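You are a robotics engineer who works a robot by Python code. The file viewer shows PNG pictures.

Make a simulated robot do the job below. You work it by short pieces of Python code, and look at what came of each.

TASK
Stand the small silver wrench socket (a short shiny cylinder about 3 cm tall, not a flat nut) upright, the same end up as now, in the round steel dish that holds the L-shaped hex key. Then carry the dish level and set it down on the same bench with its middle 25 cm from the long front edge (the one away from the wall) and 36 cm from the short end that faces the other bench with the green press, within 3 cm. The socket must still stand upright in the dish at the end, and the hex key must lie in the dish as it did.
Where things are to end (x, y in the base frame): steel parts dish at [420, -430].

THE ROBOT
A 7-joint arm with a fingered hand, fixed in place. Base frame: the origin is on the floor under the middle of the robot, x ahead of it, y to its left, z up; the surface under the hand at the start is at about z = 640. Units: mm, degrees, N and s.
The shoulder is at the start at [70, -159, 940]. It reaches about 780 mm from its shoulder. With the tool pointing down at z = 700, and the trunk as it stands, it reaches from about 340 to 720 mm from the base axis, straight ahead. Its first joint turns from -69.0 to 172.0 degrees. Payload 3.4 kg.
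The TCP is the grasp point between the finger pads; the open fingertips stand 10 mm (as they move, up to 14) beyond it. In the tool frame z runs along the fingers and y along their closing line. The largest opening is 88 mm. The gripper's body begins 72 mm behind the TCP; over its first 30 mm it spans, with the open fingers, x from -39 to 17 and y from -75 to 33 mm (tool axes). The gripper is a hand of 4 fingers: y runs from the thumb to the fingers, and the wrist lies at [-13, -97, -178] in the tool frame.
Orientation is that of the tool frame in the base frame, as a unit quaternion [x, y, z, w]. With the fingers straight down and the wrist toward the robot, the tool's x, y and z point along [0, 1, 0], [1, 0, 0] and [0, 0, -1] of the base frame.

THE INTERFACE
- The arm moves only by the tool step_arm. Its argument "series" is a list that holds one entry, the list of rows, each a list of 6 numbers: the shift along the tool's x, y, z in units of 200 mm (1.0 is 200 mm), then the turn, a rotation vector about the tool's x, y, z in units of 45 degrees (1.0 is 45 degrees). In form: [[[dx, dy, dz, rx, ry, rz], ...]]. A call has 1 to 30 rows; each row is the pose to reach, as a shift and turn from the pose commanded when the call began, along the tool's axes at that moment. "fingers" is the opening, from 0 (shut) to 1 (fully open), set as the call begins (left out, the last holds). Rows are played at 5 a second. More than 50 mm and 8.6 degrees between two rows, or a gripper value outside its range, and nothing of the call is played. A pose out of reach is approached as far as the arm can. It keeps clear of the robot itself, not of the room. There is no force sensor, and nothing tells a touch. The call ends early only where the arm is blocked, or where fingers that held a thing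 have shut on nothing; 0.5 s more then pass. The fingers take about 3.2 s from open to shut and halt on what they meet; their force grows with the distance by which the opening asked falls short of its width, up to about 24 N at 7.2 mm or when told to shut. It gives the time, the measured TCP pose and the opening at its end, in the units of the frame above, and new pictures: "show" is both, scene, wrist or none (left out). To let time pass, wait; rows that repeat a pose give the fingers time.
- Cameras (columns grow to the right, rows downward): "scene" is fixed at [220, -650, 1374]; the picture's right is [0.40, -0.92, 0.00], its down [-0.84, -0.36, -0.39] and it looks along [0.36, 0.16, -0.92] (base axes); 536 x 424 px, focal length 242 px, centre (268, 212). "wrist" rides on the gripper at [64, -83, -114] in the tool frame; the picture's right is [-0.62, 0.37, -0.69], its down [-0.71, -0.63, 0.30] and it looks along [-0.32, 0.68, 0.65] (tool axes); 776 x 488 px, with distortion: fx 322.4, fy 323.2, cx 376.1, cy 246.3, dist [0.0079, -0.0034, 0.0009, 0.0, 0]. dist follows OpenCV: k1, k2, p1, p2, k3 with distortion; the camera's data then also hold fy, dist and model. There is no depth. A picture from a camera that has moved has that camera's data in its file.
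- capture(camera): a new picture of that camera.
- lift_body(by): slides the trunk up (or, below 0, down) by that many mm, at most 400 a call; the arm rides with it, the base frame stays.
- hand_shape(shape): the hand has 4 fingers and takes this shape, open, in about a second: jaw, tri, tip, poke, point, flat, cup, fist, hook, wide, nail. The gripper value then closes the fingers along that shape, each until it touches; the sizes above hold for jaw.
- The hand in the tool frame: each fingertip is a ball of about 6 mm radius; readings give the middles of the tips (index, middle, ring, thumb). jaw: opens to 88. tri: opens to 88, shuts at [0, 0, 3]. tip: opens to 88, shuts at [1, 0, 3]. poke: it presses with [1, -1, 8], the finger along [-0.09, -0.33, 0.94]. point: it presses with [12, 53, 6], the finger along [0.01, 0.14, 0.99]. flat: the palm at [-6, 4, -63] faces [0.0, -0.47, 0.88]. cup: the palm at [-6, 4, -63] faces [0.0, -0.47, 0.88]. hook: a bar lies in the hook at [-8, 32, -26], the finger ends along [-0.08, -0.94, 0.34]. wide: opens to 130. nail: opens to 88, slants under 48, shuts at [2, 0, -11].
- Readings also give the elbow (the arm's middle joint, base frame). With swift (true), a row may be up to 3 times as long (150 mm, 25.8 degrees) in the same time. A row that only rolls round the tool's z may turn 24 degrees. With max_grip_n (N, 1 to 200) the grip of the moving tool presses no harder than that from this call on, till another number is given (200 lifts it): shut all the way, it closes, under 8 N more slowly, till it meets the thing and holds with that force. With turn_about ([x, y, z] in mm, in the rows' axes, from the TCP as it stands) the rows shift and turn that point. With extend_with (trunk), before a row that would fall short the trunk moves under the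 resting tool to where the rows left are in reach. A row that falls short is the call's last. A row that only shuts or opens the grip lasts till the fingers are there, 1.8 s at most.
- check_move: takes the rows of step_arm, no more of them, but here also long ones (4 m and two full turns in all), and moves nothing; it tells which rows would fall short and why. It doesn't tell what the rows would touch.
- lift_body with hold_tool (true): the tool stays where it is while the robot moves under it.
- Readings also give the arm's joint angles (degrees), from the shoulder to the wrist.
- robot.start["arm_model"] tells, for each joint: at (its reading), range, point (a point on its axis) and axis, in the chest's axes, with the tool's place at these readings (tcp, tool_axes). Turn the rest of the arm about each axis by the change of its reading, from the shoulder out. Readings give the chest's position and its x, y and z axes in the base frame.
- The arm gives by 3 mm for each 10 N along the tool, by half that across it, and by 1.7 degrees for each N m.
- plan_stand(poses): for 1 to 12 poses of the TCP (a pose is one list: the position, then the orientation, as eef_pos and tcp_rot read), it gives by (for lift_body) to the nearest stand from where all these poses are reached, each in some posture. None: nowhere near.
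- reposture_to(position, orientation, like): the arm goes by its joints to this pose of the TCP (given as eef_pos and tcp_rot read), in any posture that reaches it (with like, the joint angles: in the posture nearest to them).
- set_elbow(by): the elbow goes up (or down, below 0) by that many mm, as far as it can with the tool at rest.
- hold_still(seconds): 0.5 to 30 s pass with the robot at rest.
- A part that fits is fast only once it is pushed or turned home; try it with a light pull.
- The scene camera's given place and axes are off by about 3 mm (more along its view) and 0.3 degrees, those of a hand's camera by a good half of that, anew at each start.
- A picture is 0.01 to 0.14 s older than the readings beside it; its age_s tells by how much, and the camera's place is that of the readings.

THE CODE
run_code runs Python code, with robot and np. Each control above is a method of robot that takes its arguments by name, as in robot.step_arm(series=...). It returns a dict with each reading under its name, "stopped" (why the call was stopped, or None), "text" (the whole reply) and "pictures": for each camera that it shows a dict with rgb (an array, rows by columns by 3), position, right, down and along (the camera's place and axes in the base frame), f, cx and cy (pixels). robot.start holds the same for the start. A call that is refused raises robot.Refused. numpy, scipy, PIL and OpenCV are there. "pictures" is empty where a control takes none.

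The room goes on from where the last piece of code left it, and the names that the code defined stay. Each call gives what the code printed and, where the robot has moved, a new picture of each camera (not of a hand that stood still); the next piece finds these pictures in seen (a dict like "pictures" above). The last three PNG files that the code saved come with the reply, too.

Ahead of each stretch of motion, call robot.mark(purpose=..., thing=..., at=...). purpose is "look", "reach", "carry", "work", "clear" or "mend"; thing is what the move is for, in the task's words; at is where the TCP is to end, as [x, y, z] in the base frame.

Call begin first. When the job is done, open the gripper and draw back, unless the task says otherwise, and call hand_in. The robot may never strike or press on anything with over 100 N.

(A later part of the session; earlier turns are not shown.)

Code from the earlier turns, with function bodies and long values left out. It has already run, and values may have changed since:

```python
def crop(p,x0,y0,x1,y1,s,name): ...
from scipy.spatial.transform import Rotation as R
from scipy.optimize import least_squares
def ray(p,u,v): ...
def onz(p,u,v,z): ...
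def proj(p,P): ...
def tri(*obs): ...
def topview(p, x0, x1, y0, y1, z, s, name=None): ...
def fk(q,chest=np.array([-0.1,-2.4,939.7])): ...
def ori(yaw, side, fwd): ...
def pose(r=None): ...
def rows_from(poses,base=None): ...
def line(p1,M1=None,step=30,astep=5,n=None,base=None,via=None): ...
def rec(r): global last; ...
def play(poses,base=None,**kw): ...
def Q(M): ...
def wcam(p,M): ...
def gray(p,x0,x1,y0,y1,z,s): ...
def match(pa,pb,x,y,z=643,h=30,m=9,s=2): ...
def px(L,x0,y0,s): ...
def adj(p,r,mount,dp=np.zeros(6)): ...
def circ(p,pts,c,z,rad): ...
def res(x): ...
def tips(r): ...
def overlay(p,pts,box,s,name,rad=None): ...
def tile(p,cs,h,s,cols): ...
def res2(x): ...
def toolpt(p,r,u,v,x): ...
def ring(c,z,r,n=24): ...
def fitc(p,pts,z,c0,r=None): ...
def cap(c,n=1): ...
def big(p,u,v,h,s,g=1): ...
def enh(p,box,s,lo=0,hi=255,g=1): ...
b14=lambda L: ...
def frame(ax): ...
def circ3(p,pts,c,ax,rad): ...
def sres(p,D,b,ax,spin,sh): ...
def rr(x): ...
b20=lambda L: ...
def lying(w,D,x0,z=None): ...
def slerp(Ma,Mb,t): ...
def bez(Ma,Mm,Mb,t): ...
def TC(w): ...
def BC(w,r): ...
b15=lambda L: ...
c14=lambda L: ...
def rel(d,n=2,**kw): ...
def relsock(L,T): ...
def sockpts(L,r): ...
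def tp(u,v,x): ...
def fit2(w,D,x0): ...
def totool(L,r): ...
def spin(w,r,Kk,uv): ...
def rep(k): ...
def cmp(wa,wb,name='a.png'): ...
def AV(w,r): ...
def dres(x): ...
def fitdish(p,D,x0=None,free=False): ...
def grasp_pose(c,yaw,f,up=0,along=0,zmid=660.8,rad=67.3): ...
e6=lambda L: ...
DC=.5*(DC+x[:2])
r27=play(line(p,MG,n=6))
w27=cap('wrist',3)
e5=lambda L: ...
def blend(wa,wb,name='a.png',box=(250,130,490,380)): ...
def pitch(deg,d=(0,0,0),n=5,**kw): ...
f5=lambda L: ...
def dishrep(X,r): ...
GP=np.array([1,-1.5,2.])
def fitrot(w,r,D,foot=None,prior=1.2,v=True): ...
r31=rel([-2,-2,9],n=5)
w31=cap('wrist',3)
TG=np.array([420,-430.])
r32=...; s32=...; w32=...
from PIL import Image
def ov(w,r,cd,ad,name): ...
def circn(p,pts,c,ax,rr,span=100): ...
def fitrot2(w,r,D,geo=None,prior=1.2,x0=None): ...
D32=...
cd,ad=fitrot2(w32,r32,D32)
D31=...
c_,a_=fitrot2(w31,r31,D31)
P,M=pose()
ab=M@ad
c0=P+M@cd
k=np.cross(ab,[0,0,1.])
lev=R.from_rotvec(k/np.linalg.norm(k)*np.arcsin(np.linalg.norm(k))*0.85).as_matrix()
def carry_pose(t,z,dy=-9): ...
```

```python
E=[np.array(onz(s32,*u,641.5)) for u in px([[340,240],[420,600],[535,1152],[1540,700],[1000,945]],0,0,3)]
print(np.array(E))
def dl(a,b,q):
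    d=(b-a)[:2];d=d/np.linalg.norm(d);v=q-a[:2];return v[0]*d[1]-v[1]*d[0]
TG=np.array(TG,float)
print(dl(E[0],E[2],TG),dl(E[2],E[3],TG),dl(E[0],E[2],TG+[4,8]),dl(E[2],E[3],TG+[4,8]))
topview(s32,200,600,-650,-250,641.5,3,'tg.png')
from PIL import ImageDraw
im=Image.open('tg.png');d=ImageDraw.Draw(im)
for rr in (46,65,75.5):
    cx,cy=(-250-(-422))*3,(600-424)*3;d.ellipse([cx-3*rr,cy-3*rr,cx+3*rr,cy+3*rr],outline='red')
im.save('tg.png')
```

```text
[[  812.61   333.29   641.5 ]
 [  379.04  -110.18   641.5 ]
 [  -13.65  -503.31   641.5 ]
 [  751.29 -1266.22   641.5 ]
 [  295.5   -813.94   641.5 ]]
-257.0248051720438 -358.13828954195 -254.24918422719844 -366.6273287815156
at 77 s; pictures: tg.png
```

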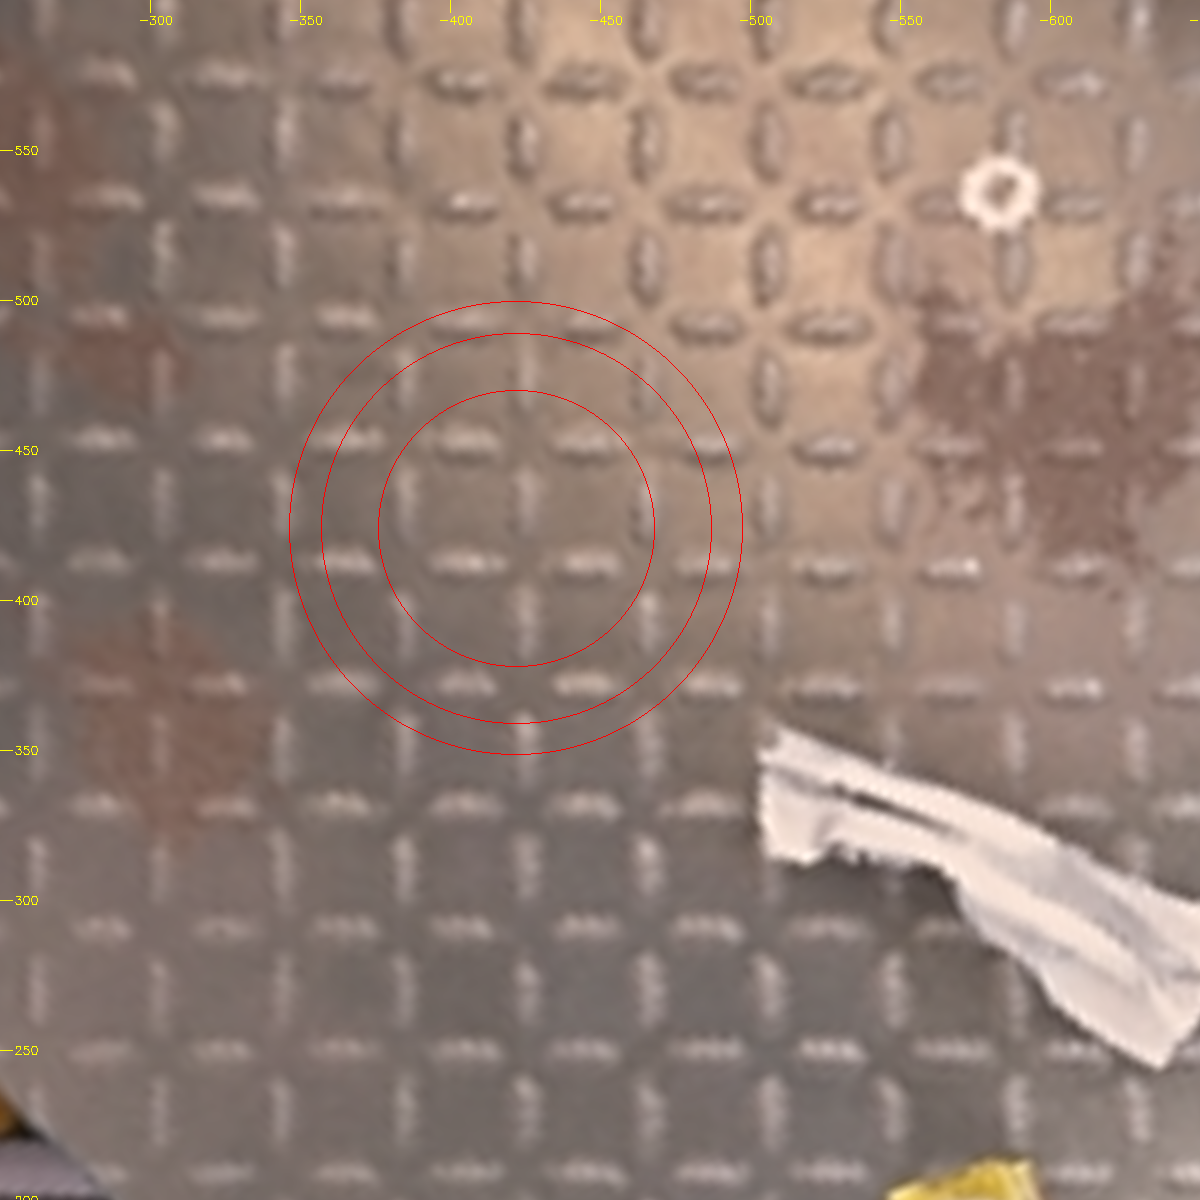

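```python
A=carry_pose(.55,708,-9)
L=line(*A,n=15)
ck=robot.check_move(series=[rows_from(L)])['text'];print(ck)
if 'every row' in ck:
    robot.mark(purpose='carry',thing='steel parts dish',at=[354,-423,662])
    r33=play(L,show='both');print(r33['text'])
    w33=r33['pictures']['wrist'];s33=r33['pictures']['scene']
    ov(w33,r33,cd,ad,'ov33.png')
    P_,M_=pose();c=P_+M_@cd;print(c,np.degrees((M_@ad)[:2]))
    topview(s33,int(c[0])-110,int(c[0])+110,int(c[1])-100,int(c[1])+120,c[2],5,'top33.png')
```

```text
every row is in reach
fingertips at the last pose, as now bent (base frame): [[470.0, -316.0, 691.0], [470.0, -329.0, 690.0], [422.0, -341.0, 725.0], [462.0, -321.0, 684.0]]
time: 80.2
eef_pos: [465.1, -322.2, 690.2]
tcp_rot: [0.652, 0.641, 0.277, 0.296]
gripper_width: 0.1
shape: tri
fingertips: [[7.1, 4.0, 3.2], [-7.1, 2.2, 2.6], [-20.2, -3.8, -53.6], [0.2, -6.1, 0.7]]
joint angles: [137.1, 6.5, -38.6, 135.0, -31.8, 90.9, 19.9]
elbow: [272.3, -207.6, 1004.6]
joints allow a turn about the tool's z of: [210.0, -140.0]
trunk travel left (down, up): [-442.0, 398.0]
chest position: [0.0, -1.1, 819.8]
chest axes: [[1.0, 0.0, -0.0009], [0.0, 1.0, 0.0016], [0.0009, -0.0016, 1.0]]
time: 80.2
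eef_pos: [465.1, -322.2, 690.2]
tcp_rot: [0.652, 0.641, 0.277, 0.296]
gripper_width: 0.1
shape: tri
fingertips: [[7.1, 4.0, 3.2], [-7.1, 2.2, 2.6], [-20.2, -3.8, -53.6], [0.2, -6.1, 0.7]]
joint angles: [137.1, 6.5, -38.6, 135.0, -31.8, 90.9, 19.9]
elbow: [272.3, -207.6, 1004.6]
joints allow a turn about the tool's z of: [210.0, -140.0]
trunk travel left (down, up): [-442.0, 398.0]
chest position: [0.0, -1.1, 819.8]
chest axes: [[1.0, 0.0, -0.0009], [0.0, 1.0, 0.0016], [0.0009, -0.0016, 1.0]]
[ 531.44 -324.95  709.27] [-0.59 -0.5 ]
at 80 s; pictures: scene, wrist, ov33.png, top33.png
```

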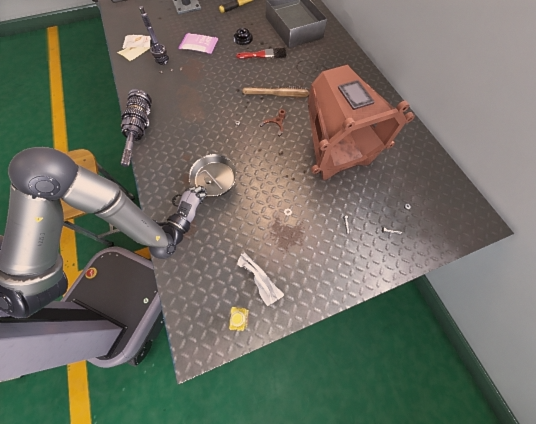

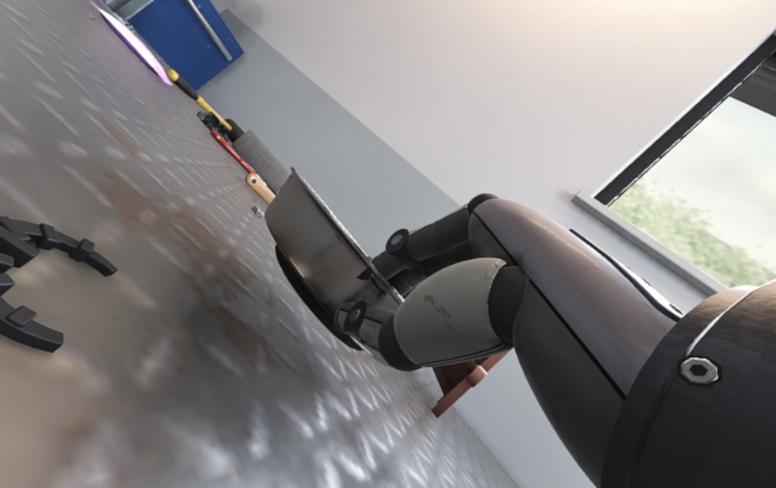

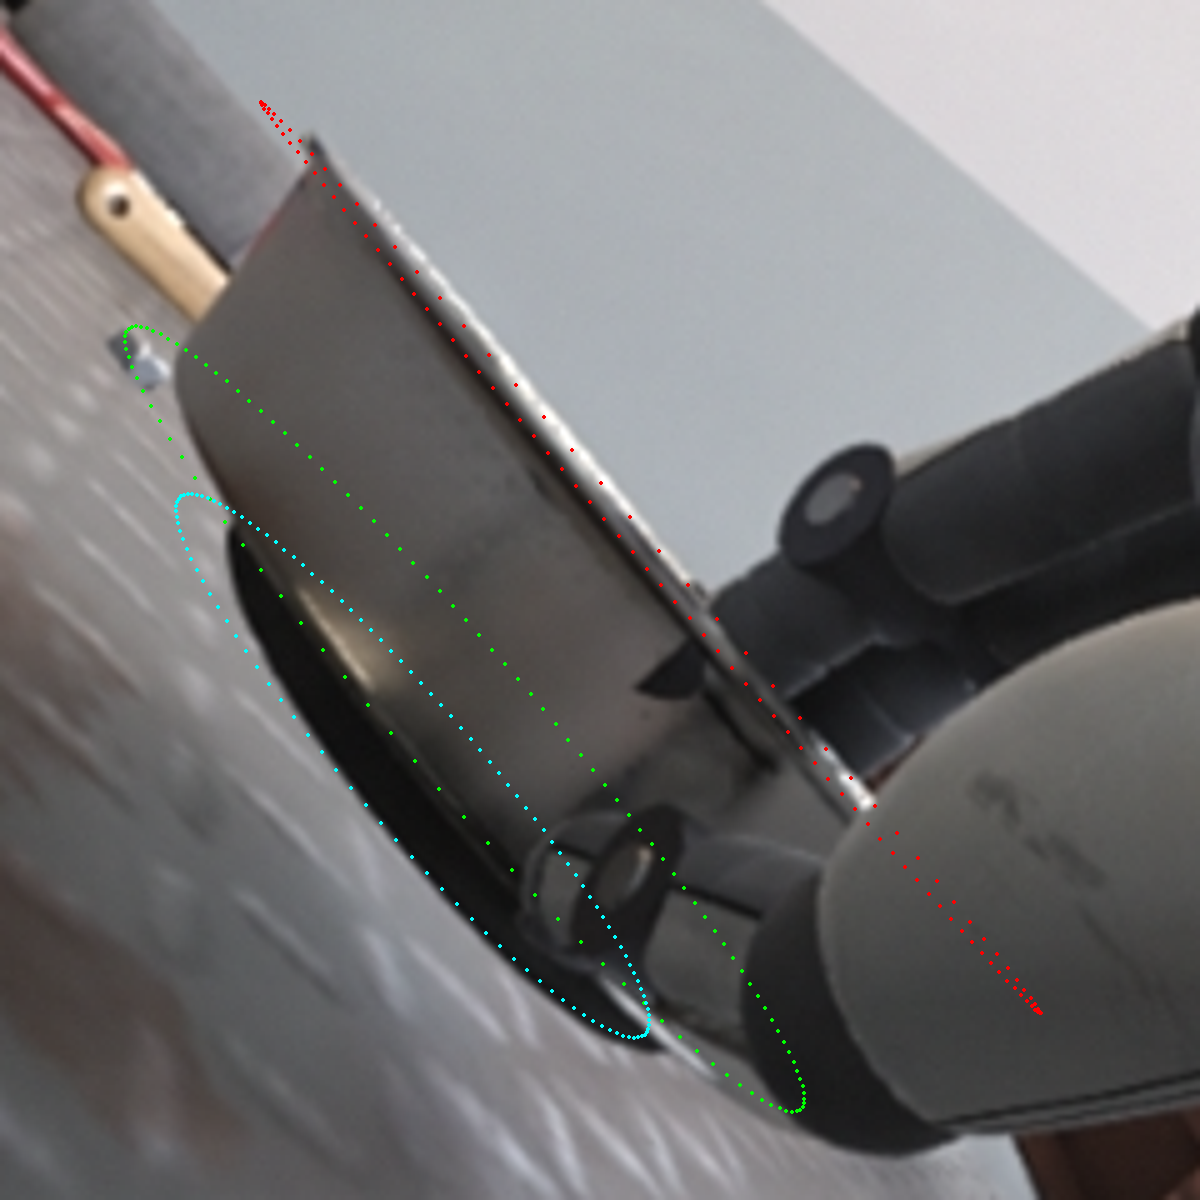

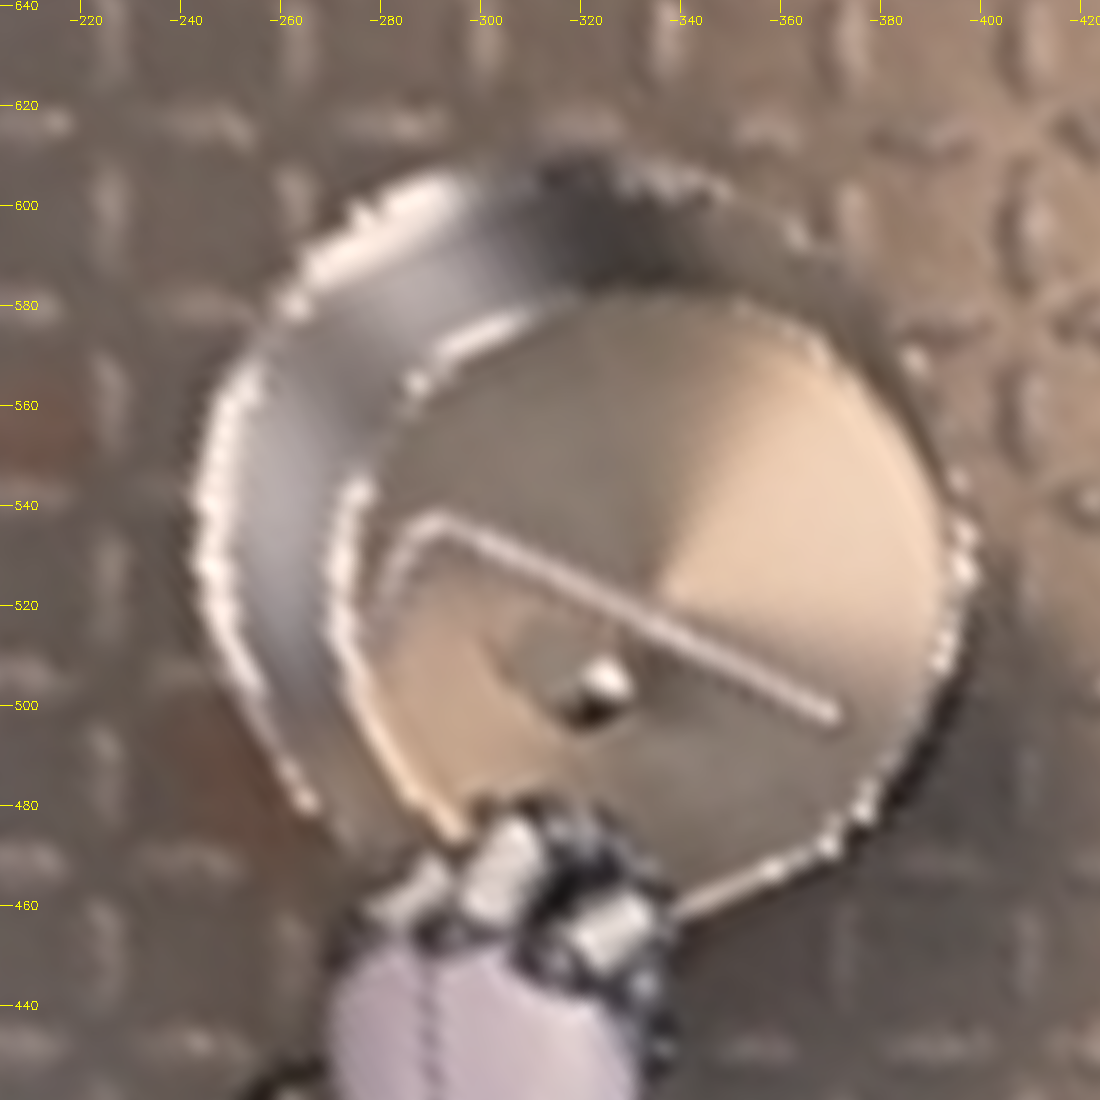

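```python
D33=dict(tip=f5([[311,135]]),rim=f5([[345,172],[400,228],[460,298],[530,385],[600,475],[670,560],[740,645],[810,732],[865,795]]),
 bot=f5([[178,395],[195,445],[232,515],[290,605],[360,705],[440,810],[515,895],[640,1020],[710,1080],[770,1120]]),
 foot=f5([[229,570],[245,625],[280,690],[335,770],[400,850],[470,925],[540,990],[600,1035],[650,1052]]))
cd32,ad32=cd.copy(),ad.copy()
cd,ad=fitrot2(w33,r33,D33);ov(w33,r33,cd,ad,'ov33.png');print(cd,ad)
P,M=pose();ab=M@ad;c0=P+M@cd
k=np.cross(ab,[0,0,1.]);lev=R.from_rotvec(k/np.linalg.norm(k)*np.arcsin(np.linalg.norm(k))*0.85).as_matrix()
for dy in (0,4,8):
    B=carry_pose(1,692,dy);C=carry_pose(1,680,dy)
    print(dy,B[0],C[0],'wrist',C[0]+C[1]@[-13,-97,-178]);print(C[1])
    print(robot.check_move(series=[rows_from(line(*B,n=12)+[C])])['text'])
print(pose(r27))
```

```text
rot [ 5.33 -2.29  5.44] shift [-0.03  1.09 -1.56] | centre [ 531.89 -331.27  711.31] lean x,y [-2.21 -0.83] az -8.6 geo [-42.14  43.76 -31.93  62.94] 0.93 cam over rim -0.2
[-7.77 60.53 35.56] [-0.03  0.71 -0.7 ]
0 [ 352.55 -421.18  672.97] [ 352.55 -421.18  660.97] wrist [ 156.95 -427.72  715.38]
[[ 0.02  0.7   0.72]
 [ 1.    0.01 -0.04]
 [-0.03  0.72 -0.69]]
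every row is in reach
fingertips at the last pose, as now bent (base frame): [[357.0, -414.0, 662.0], [356.0, -428.0, 661.0], [310.0, -440.0, 698.0], [349.0, -420.0, 656.0]]
4 [ 352.1  -425.9   672.97] [ 352.1  -425.9   660.97] wrist [ 157.43 -446.08  715.38]
[[-0.05  0.69  0.72]
 [ 1.    0.05  0.01]
 [-0.03  0.72 -0.69]]
every row is in reach
fingertips at the last pose, as now bent (base frame): [[356.0, -419.0, 662.0], [356.0, -433.0, 661.0], [311.0, -448.0, 698.0], [348.0, -425.0, 656.0]]
8 [ 351.98 -430.65  672.97] [ 351.98 -430.65  660.97] wrist [ 159.19 -464.35  715.38]
[[-0.12  0.69  0.72]
 [ 0.99  0.1   0.06]
 [-0.03  0.72 -0.69]]
every row is in reach
fingertips at the last pose, as now bent (base frame): [[356.0, -423.0, 662.0], [357.0, -437.0, 661.0], [313.0, -455.0, 698.0], [348.0, -430.0, 656.0]]
(array([727.4, -86. , 664.4]), array([[-0.17,  0.75,  0.64],
       [ 0.98,  0.13,  0.11],
       [ 0.  ,  0.65, -0.76]]))
at 80 s; pictures: scene, wrist, ov33.png
```

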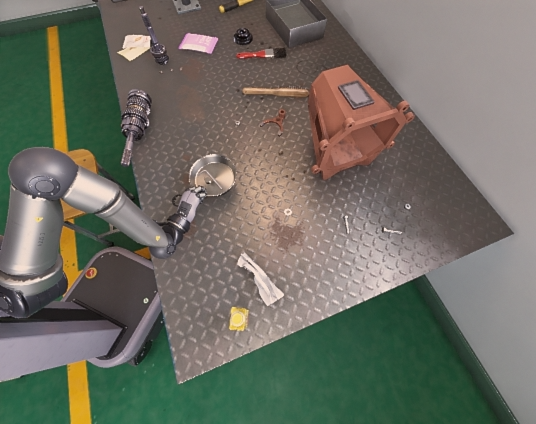

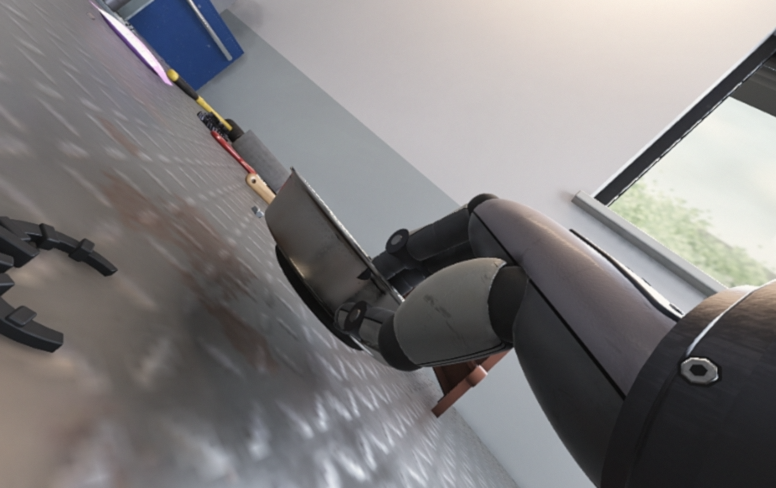

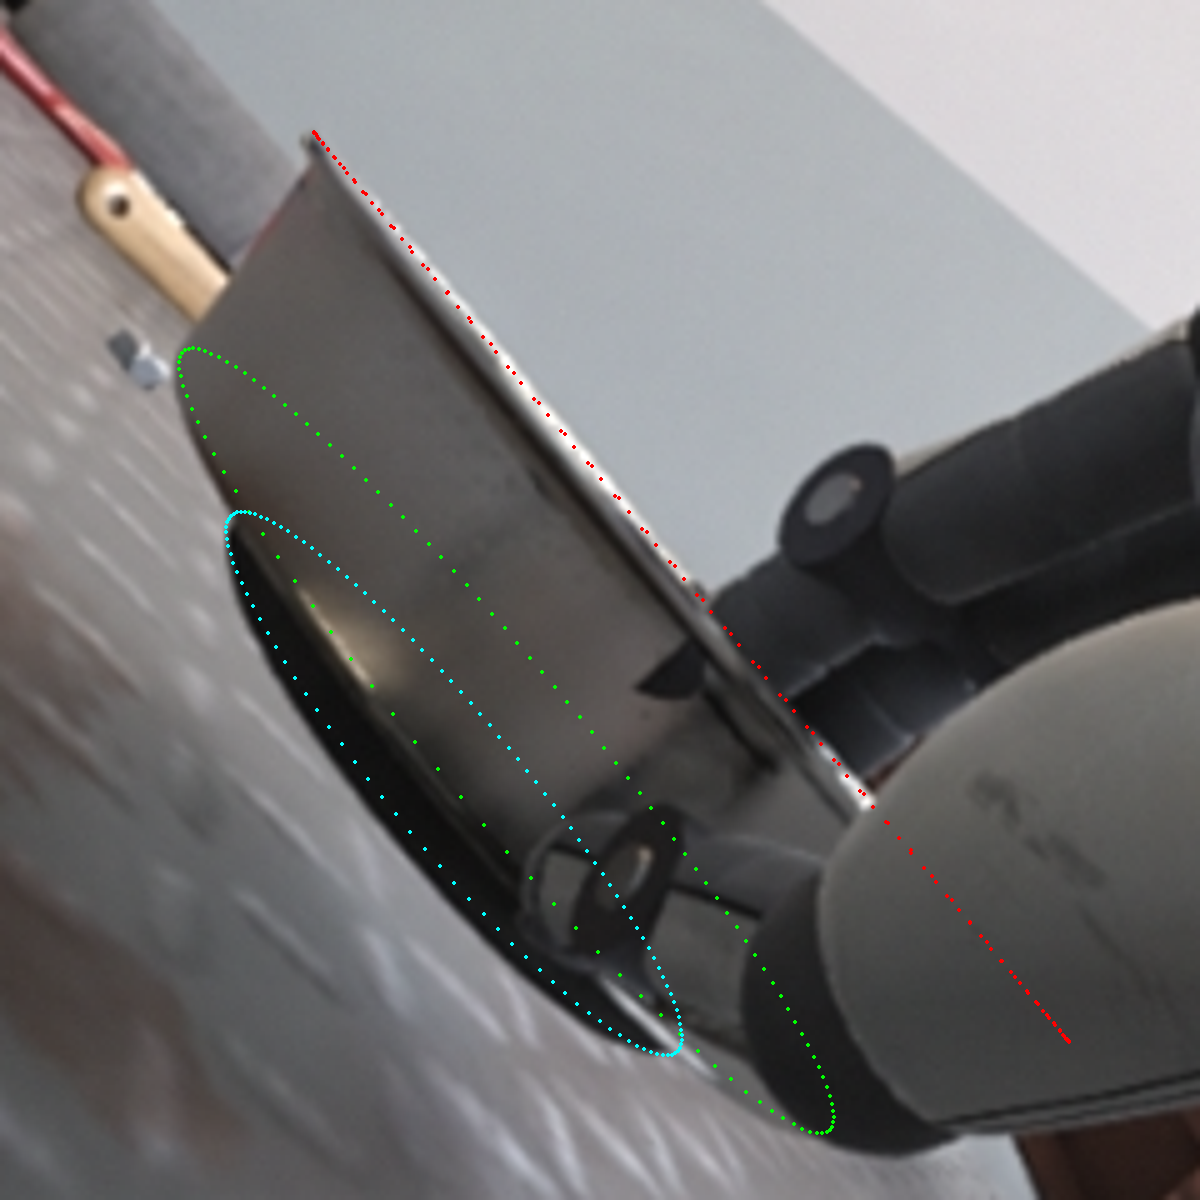

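```python
B=carry_pose(1,690,3)
robot.mark(purpose='carry',thing='steel parts dish',at=[352,-425,662])
r34=play(line(*B,n=13,via=[B[0]+[8,8,17]]),show='both');print(r34['text'])
w34=r34['pictures']['wrist'];s34=r34['pictures']['scene']
ov(w34,r34,cd,ad,'ov34.png')
P_,M_=pose();c=P_+M_@cd;print(c,np.degrees((M_@ad)[:2]))
topview(s34,int(c[0])-110,int(c[0])+110,int(c[1])-100,int(c[1])+120,c[2],5,'top34.png')
```

```text
time: 83.2
eef_pos: [352.8, -425.7, 670.9]
tcp_rot: [0.638, 0.663, 0.27, 0.282]
gripper_width: 0.7
shape: tri
fingertips: [[1.9, 3.1, 1.8], [-7.8, 4.3, 3.4], [-20.2, -3.8, -53.6], [-3.0, -6.5, 1.0]]
joint angles: [143.3, 31.9, -63.2, 126.4, -65.4, 97.3, 15.2]
elbow: [215.2, -328.8, 992.5]
joints allow a turn about the tool's z of: [60.0, -210.0]
trunk travel left (down, up): [-442.0, 398.0]
chest position: [-0.4, -1.4, 819.5]
chest axes: [[1.0, 0.0, -0.0004], [0.0, 1.0, 0.002], [0.0004, -0.002, 1.0]]
time: 83.2
eef_pos: [352.8, -425.7, 670.9]
tcp_rot: [0.638, 0.663, 0.27, 0.282]
gripper_width: 0.7
shape: tri
fingertips: [[1.9, 3.1, 1.8], [-7.8, 4.3, 3.4], [-20.2, -3.8, -53.6], [-3.0, -6.5, 1.0]]
joint angles: [143.3, 31.9, -63.2, 126.4, -65.4, 97.3, 15.2]
elbow: [215.2, -328.8, 992.5]
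joints allow a turn about the tool's z of: [60.0, -210.0]
trunk travel left (down, up): [-442.0, 398.0]
chest position: [-0.4, -1.4, 819.5]
chest axes: [[1.0, 0.0, -0.0004], [0.0, 1.0, 0.002], [0.0004, -0.002, 1.0]]
[ 420.61 -431.16  689.92] [-0.33 -0.25]
at 83 s; pictures: scene, wrist, ov34.png, top34.png
```

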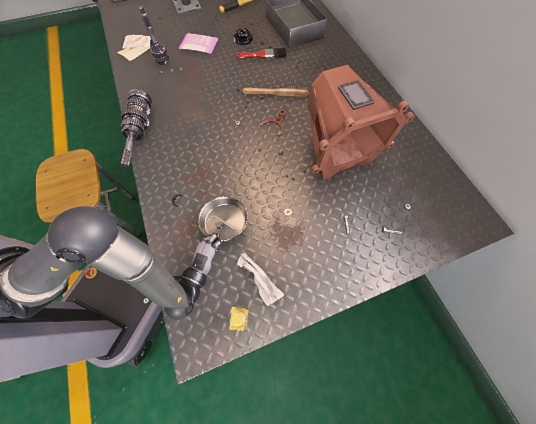

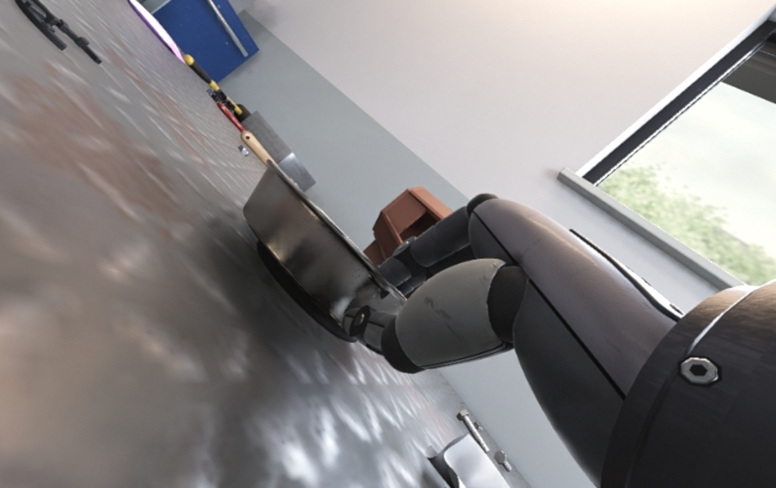

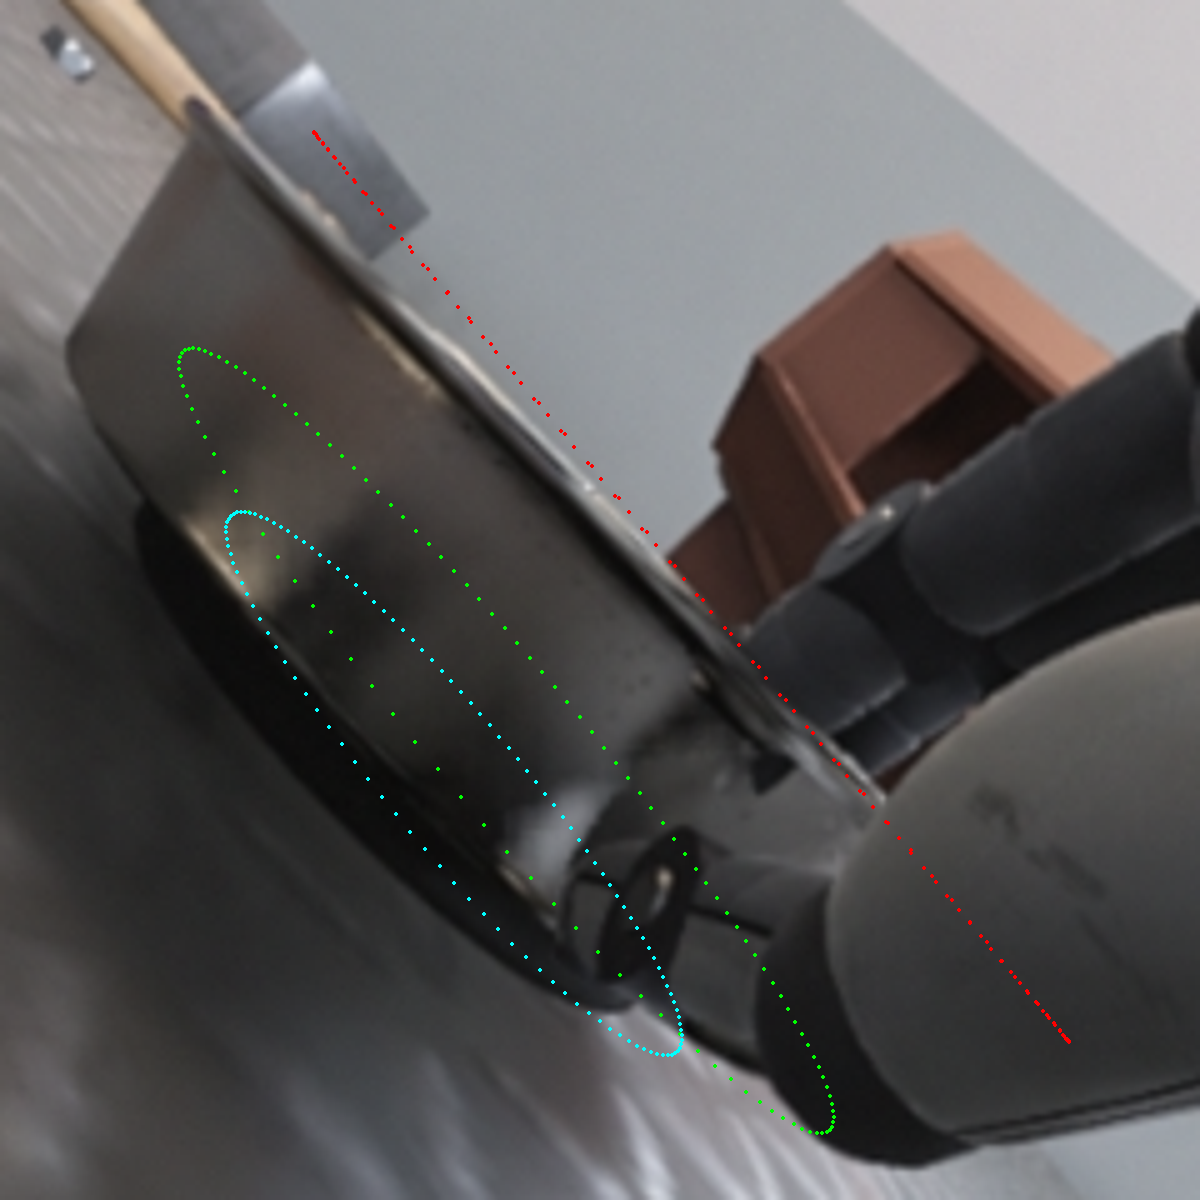

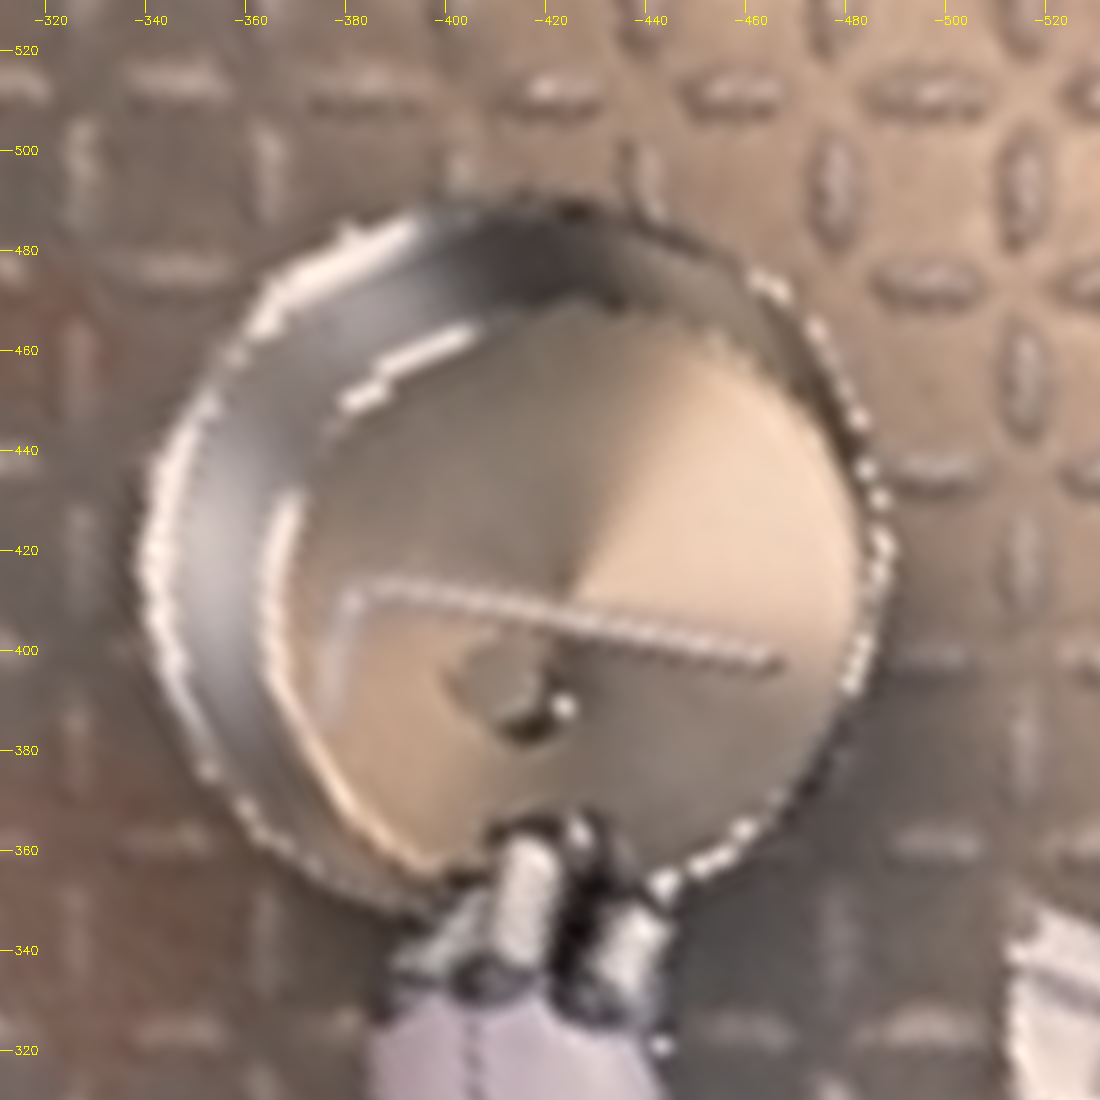

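```python
D34=dict(tip=f5([[184,98]]),rim=f5([[250,147],[370,265],[450,340],[550,440],[650,550],[740,645],[810,720],[880,795]]),
 bot=f5([[70,385],[95,430],[145,495],[200,555],[290,655],[400,775],[500,880],[650,1010],[700,1045],[755,1075]]),
 foot=f5([[137,550],[160,610],[220,690],[300,780],[380,855],[460,925],[540,980],[610,1010]]))
cd33,ad33=cd.copy(),ad.copy()
GP0=GP.copy()
cd,ad=fitrot2(w34,r34,D34,prior=3);ov(w34,r34,cd,ad,'ov34.png');print(cd,ad)
fitrot(w34,r34,dict(rim=np.r_[D34['tip'],D34['rim']],bot=D34['bot'],foot=D34['foot']),prior=3)
for nm in ('r26','r27','r28','r29','r30','r31'):
    r=globals()[nm];print(nm,r['eef_pos'],r['gripper_width'],tips(r).tolist(),np.degrees(np.arcsin(pose(r)[1][2,1])).round(1))
crop(w27,230,140,470,380,5,'w27c.png')
```

```text
rot [ 9.58  2.01 -3.45] shift [-0.04  0.14 -2.69] | centre [ 420.51 -419.13  684.75] lean x,y [3.88 2.91] az 4.8 geo [-40.96  43.74 -30.48  64.84] 0.77 cam over rim -7.3
[ 4.4  57.22 39.06] [ 0.02  0.76 -0.64]
rot [14.27  4.94 -3.95] shift [-0.06  0.71 -1.44] | centre [ 422.54 -416.87  678.55] lean x,y [8.64 1.57] az 6.5 foot [-46.23  62.7 ] 4.19
r26 [717.5, -86.4, 688.7] 21.0 [[729.6246849530031, -77.44713135097918, 696.5516340811197], [732.1911706778114, -91.61871547293079, 695.8738771196619], [686.0021136571072, -112.65406158428209, 721.0755680453476], [706.4166546572512, -88.38188980160446, 675.6588509391363]] 39.8
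r27 [727.4, -86.0, 664.4] 21.0 [[739.4406139834899, -77.0721938785718, 672.4079893081081], [742.0401978320108, -91.2345233665054, 671.6659736143956], [695.6809790763838, -112.50993481627313, 696.3483499993997], [716.4309656715044, -87.92343292958637, 651.2538716092657]] 40.4
r28 [727.3, -86.2, 663.9] 0.1 [[728.4328837059436, -77.26984808064475, 664.3230380668957], [733.3118799695, -91.33715790126743, 663.8168860434724], [691.7242230418693, -114.43216663698058, 701.6288862916347], [723.4946056721095, -85.23668479185388, 658.5305495794249]] 40.1
r29 [727.7, -85.9, 667.7] 0.1 [[729.6911005797792, -74.99234619441116, 668.7337344623384], [733.7118799695, -91.03715790126743, 667.6168860434725], [694.3244431858436, -112.3252677250922, 706.2125620155582], [723.8946056721096, -84.93668479185388, 662.330549579425]] 40.1
r30 [727.3, -87.3, 669.4] 0.1 [[729.5674599676362, -78.45662361831998, 669.778575576485], [734.7298264972718, -92.97535219784449, 670.8064336638671], [689.3219787446914, -114.89733993801119, 702.4378075827858], [724.227797317949, -86.19635013588164, 663.6048703502138]] 47.8
r31 [724.7, -88.6, 679.4] 0.1 [[726.5008040233135, -78.72553633190338, 680.6091617497498], [732.128993392383, -94.26943352721271, 680.8344269435725], [686.5305305075298, -116.4098289052775, 712.0365594835389], [721.6679301794467, -87.47507867400091, 673.587848538312]] 48.3
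at 83 s; pictures: ov34.png, w27c.png
```

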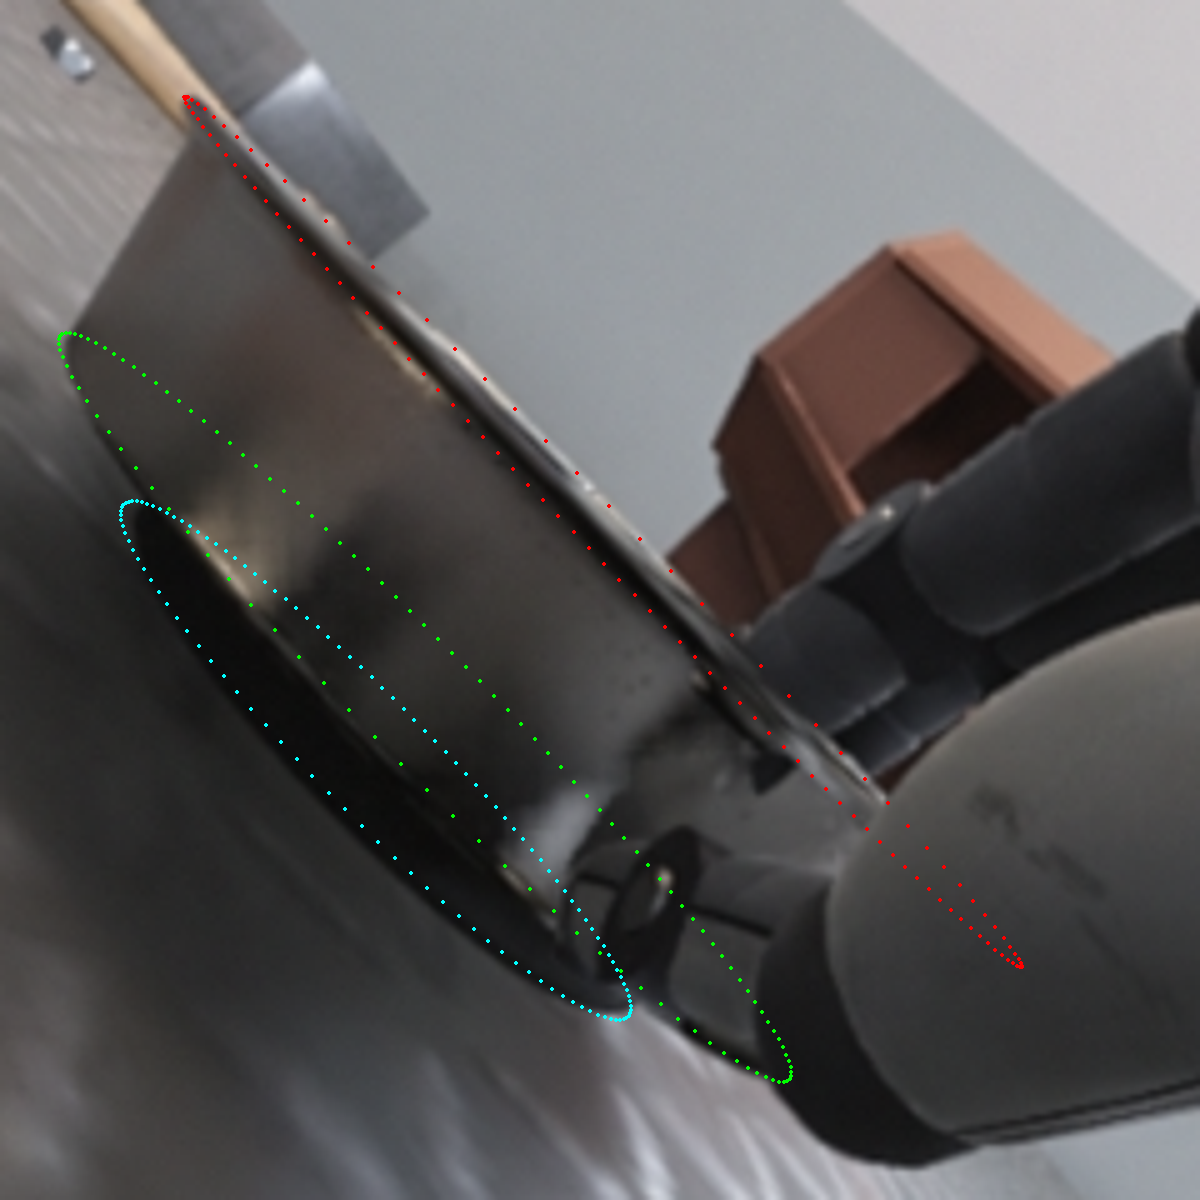

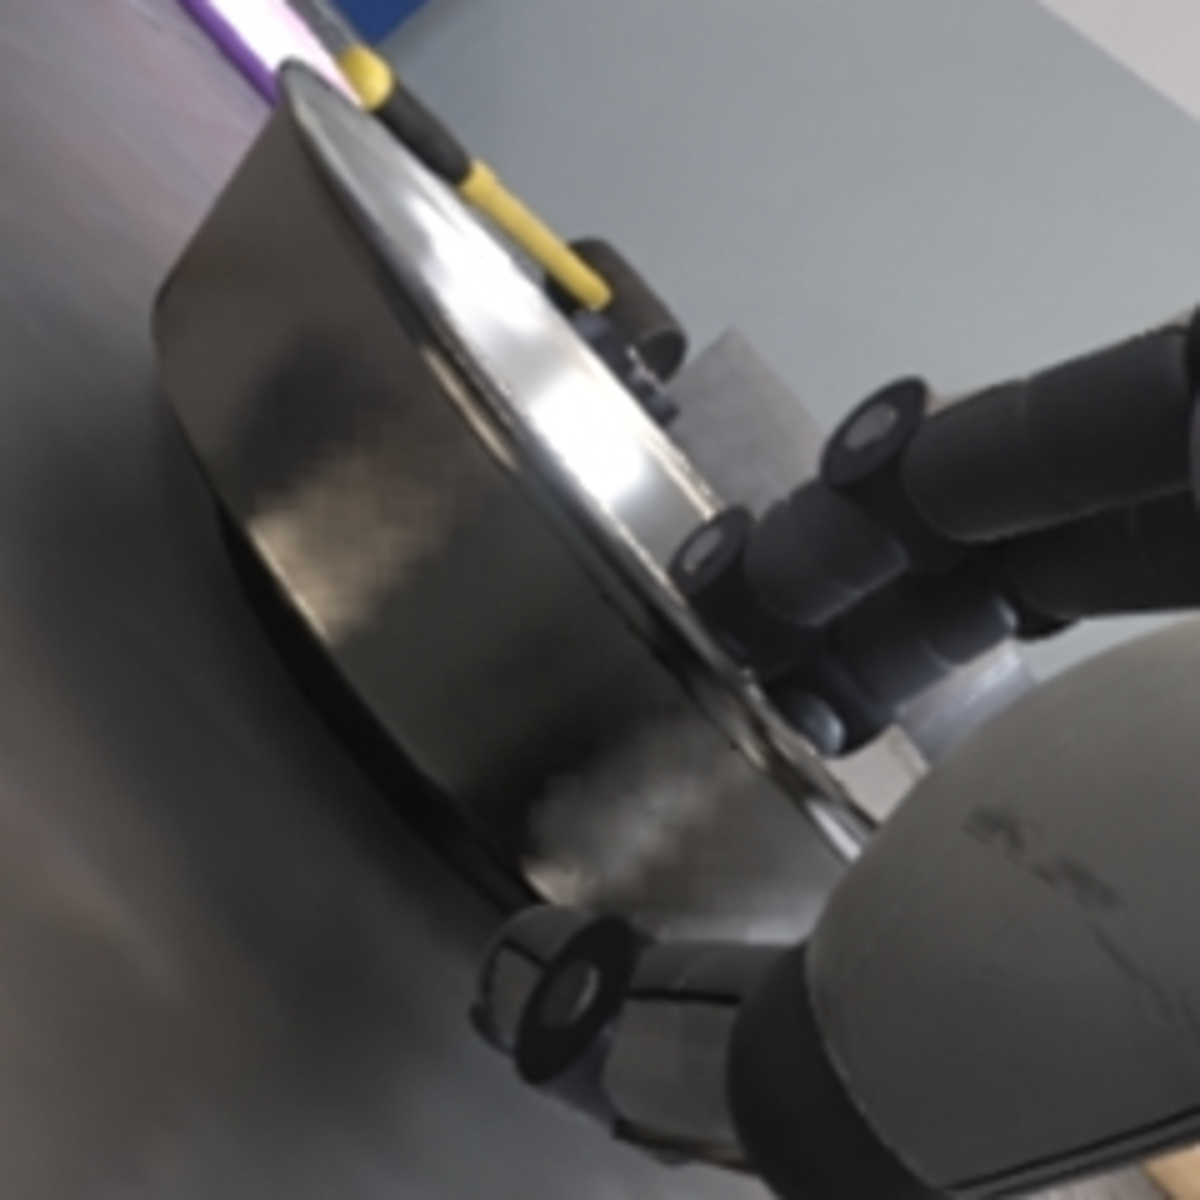

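```python
robot.mark(purpose='carry',thing='steel parts dish',at=[351,-427,662])
r35=pitch(-4.5,d=(-1.5,-1.3,-9),n=6,show='both');print(r35['text'])
w35=r35['pictures']['wrist'];s35=r35['pictures']['scene']
crop(w35,230,140,470,380,5,'w35c.png');print(tips(r35))
topview(s35,310,530,-531,-311,681.2,5,'top35.png')
```

```text
time: 84.9
eef_pos: [350.8, -425.3, 663.6]
tcp_rot: [0.646, 0.676, 0.244, 0.258]
gripper_width: 0.8
shape: tri
fingertips: [[1.9, 3.1, 1.8], [-6.9, 3.5, 2.9], [-20.2, -3.8, -53.6], [-1.4, -5.8, 0.7]]
joint angles: [142.0, 29.8, -63.8, 126.4, -66.0, 94.6, 17.0]
elbow: [221.2, -320.2, 994.1]
joints allow a turn about the tool's z of: [60.0, -220.0]
trunk travel left (down, up): [-442.0, 398.0]
chest position: [-0.5, -1.2, 819.5]
chest axes: [[1.0, 0.0, -0.0002], [0.0, 1.0, 0.0017], [0.0002, -0.0017, 1.0]]
time: 84.9
eef_pos: [350.8, -425.3, 663.6]
tcp_rot: [0.646, 0.676, 0.244, 0.258]
gripper_width: 0.8
shape: tri
fingertips: [[1.9, 3.1, 1.8], [-6.9, 3.5, 2.9], [-20.2, -3.8, -53.6], [-1.4, -5.8, 0.7]]
joint angles: [142.0, 29.8, -63.8, 126.4, -66.0, 94.6, 17.0]
elbow: [221.2, -320.2, 994.1]
joints allow a turn about the tool's z of: [60.0, -220.0]
trunk travel left (down, up): [-442.0, 398.0]
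chest position: [-0.5, -1.2, 819.5]
chest axes: [[1.0, 0.0, -0.0002], [0.0, 1.0, 0.0017], [0.0002, -0.0017, 1.0]]
[[ 354.25 -423.26  664.25]
 [ 355.57 -432.04  663.98]
 [ 313.04 -445.47  701.85]
 [ 346.98 -426.97  659.28]]
at 85 s; pictures: scene, wrist, w35c.png, top35.png
```

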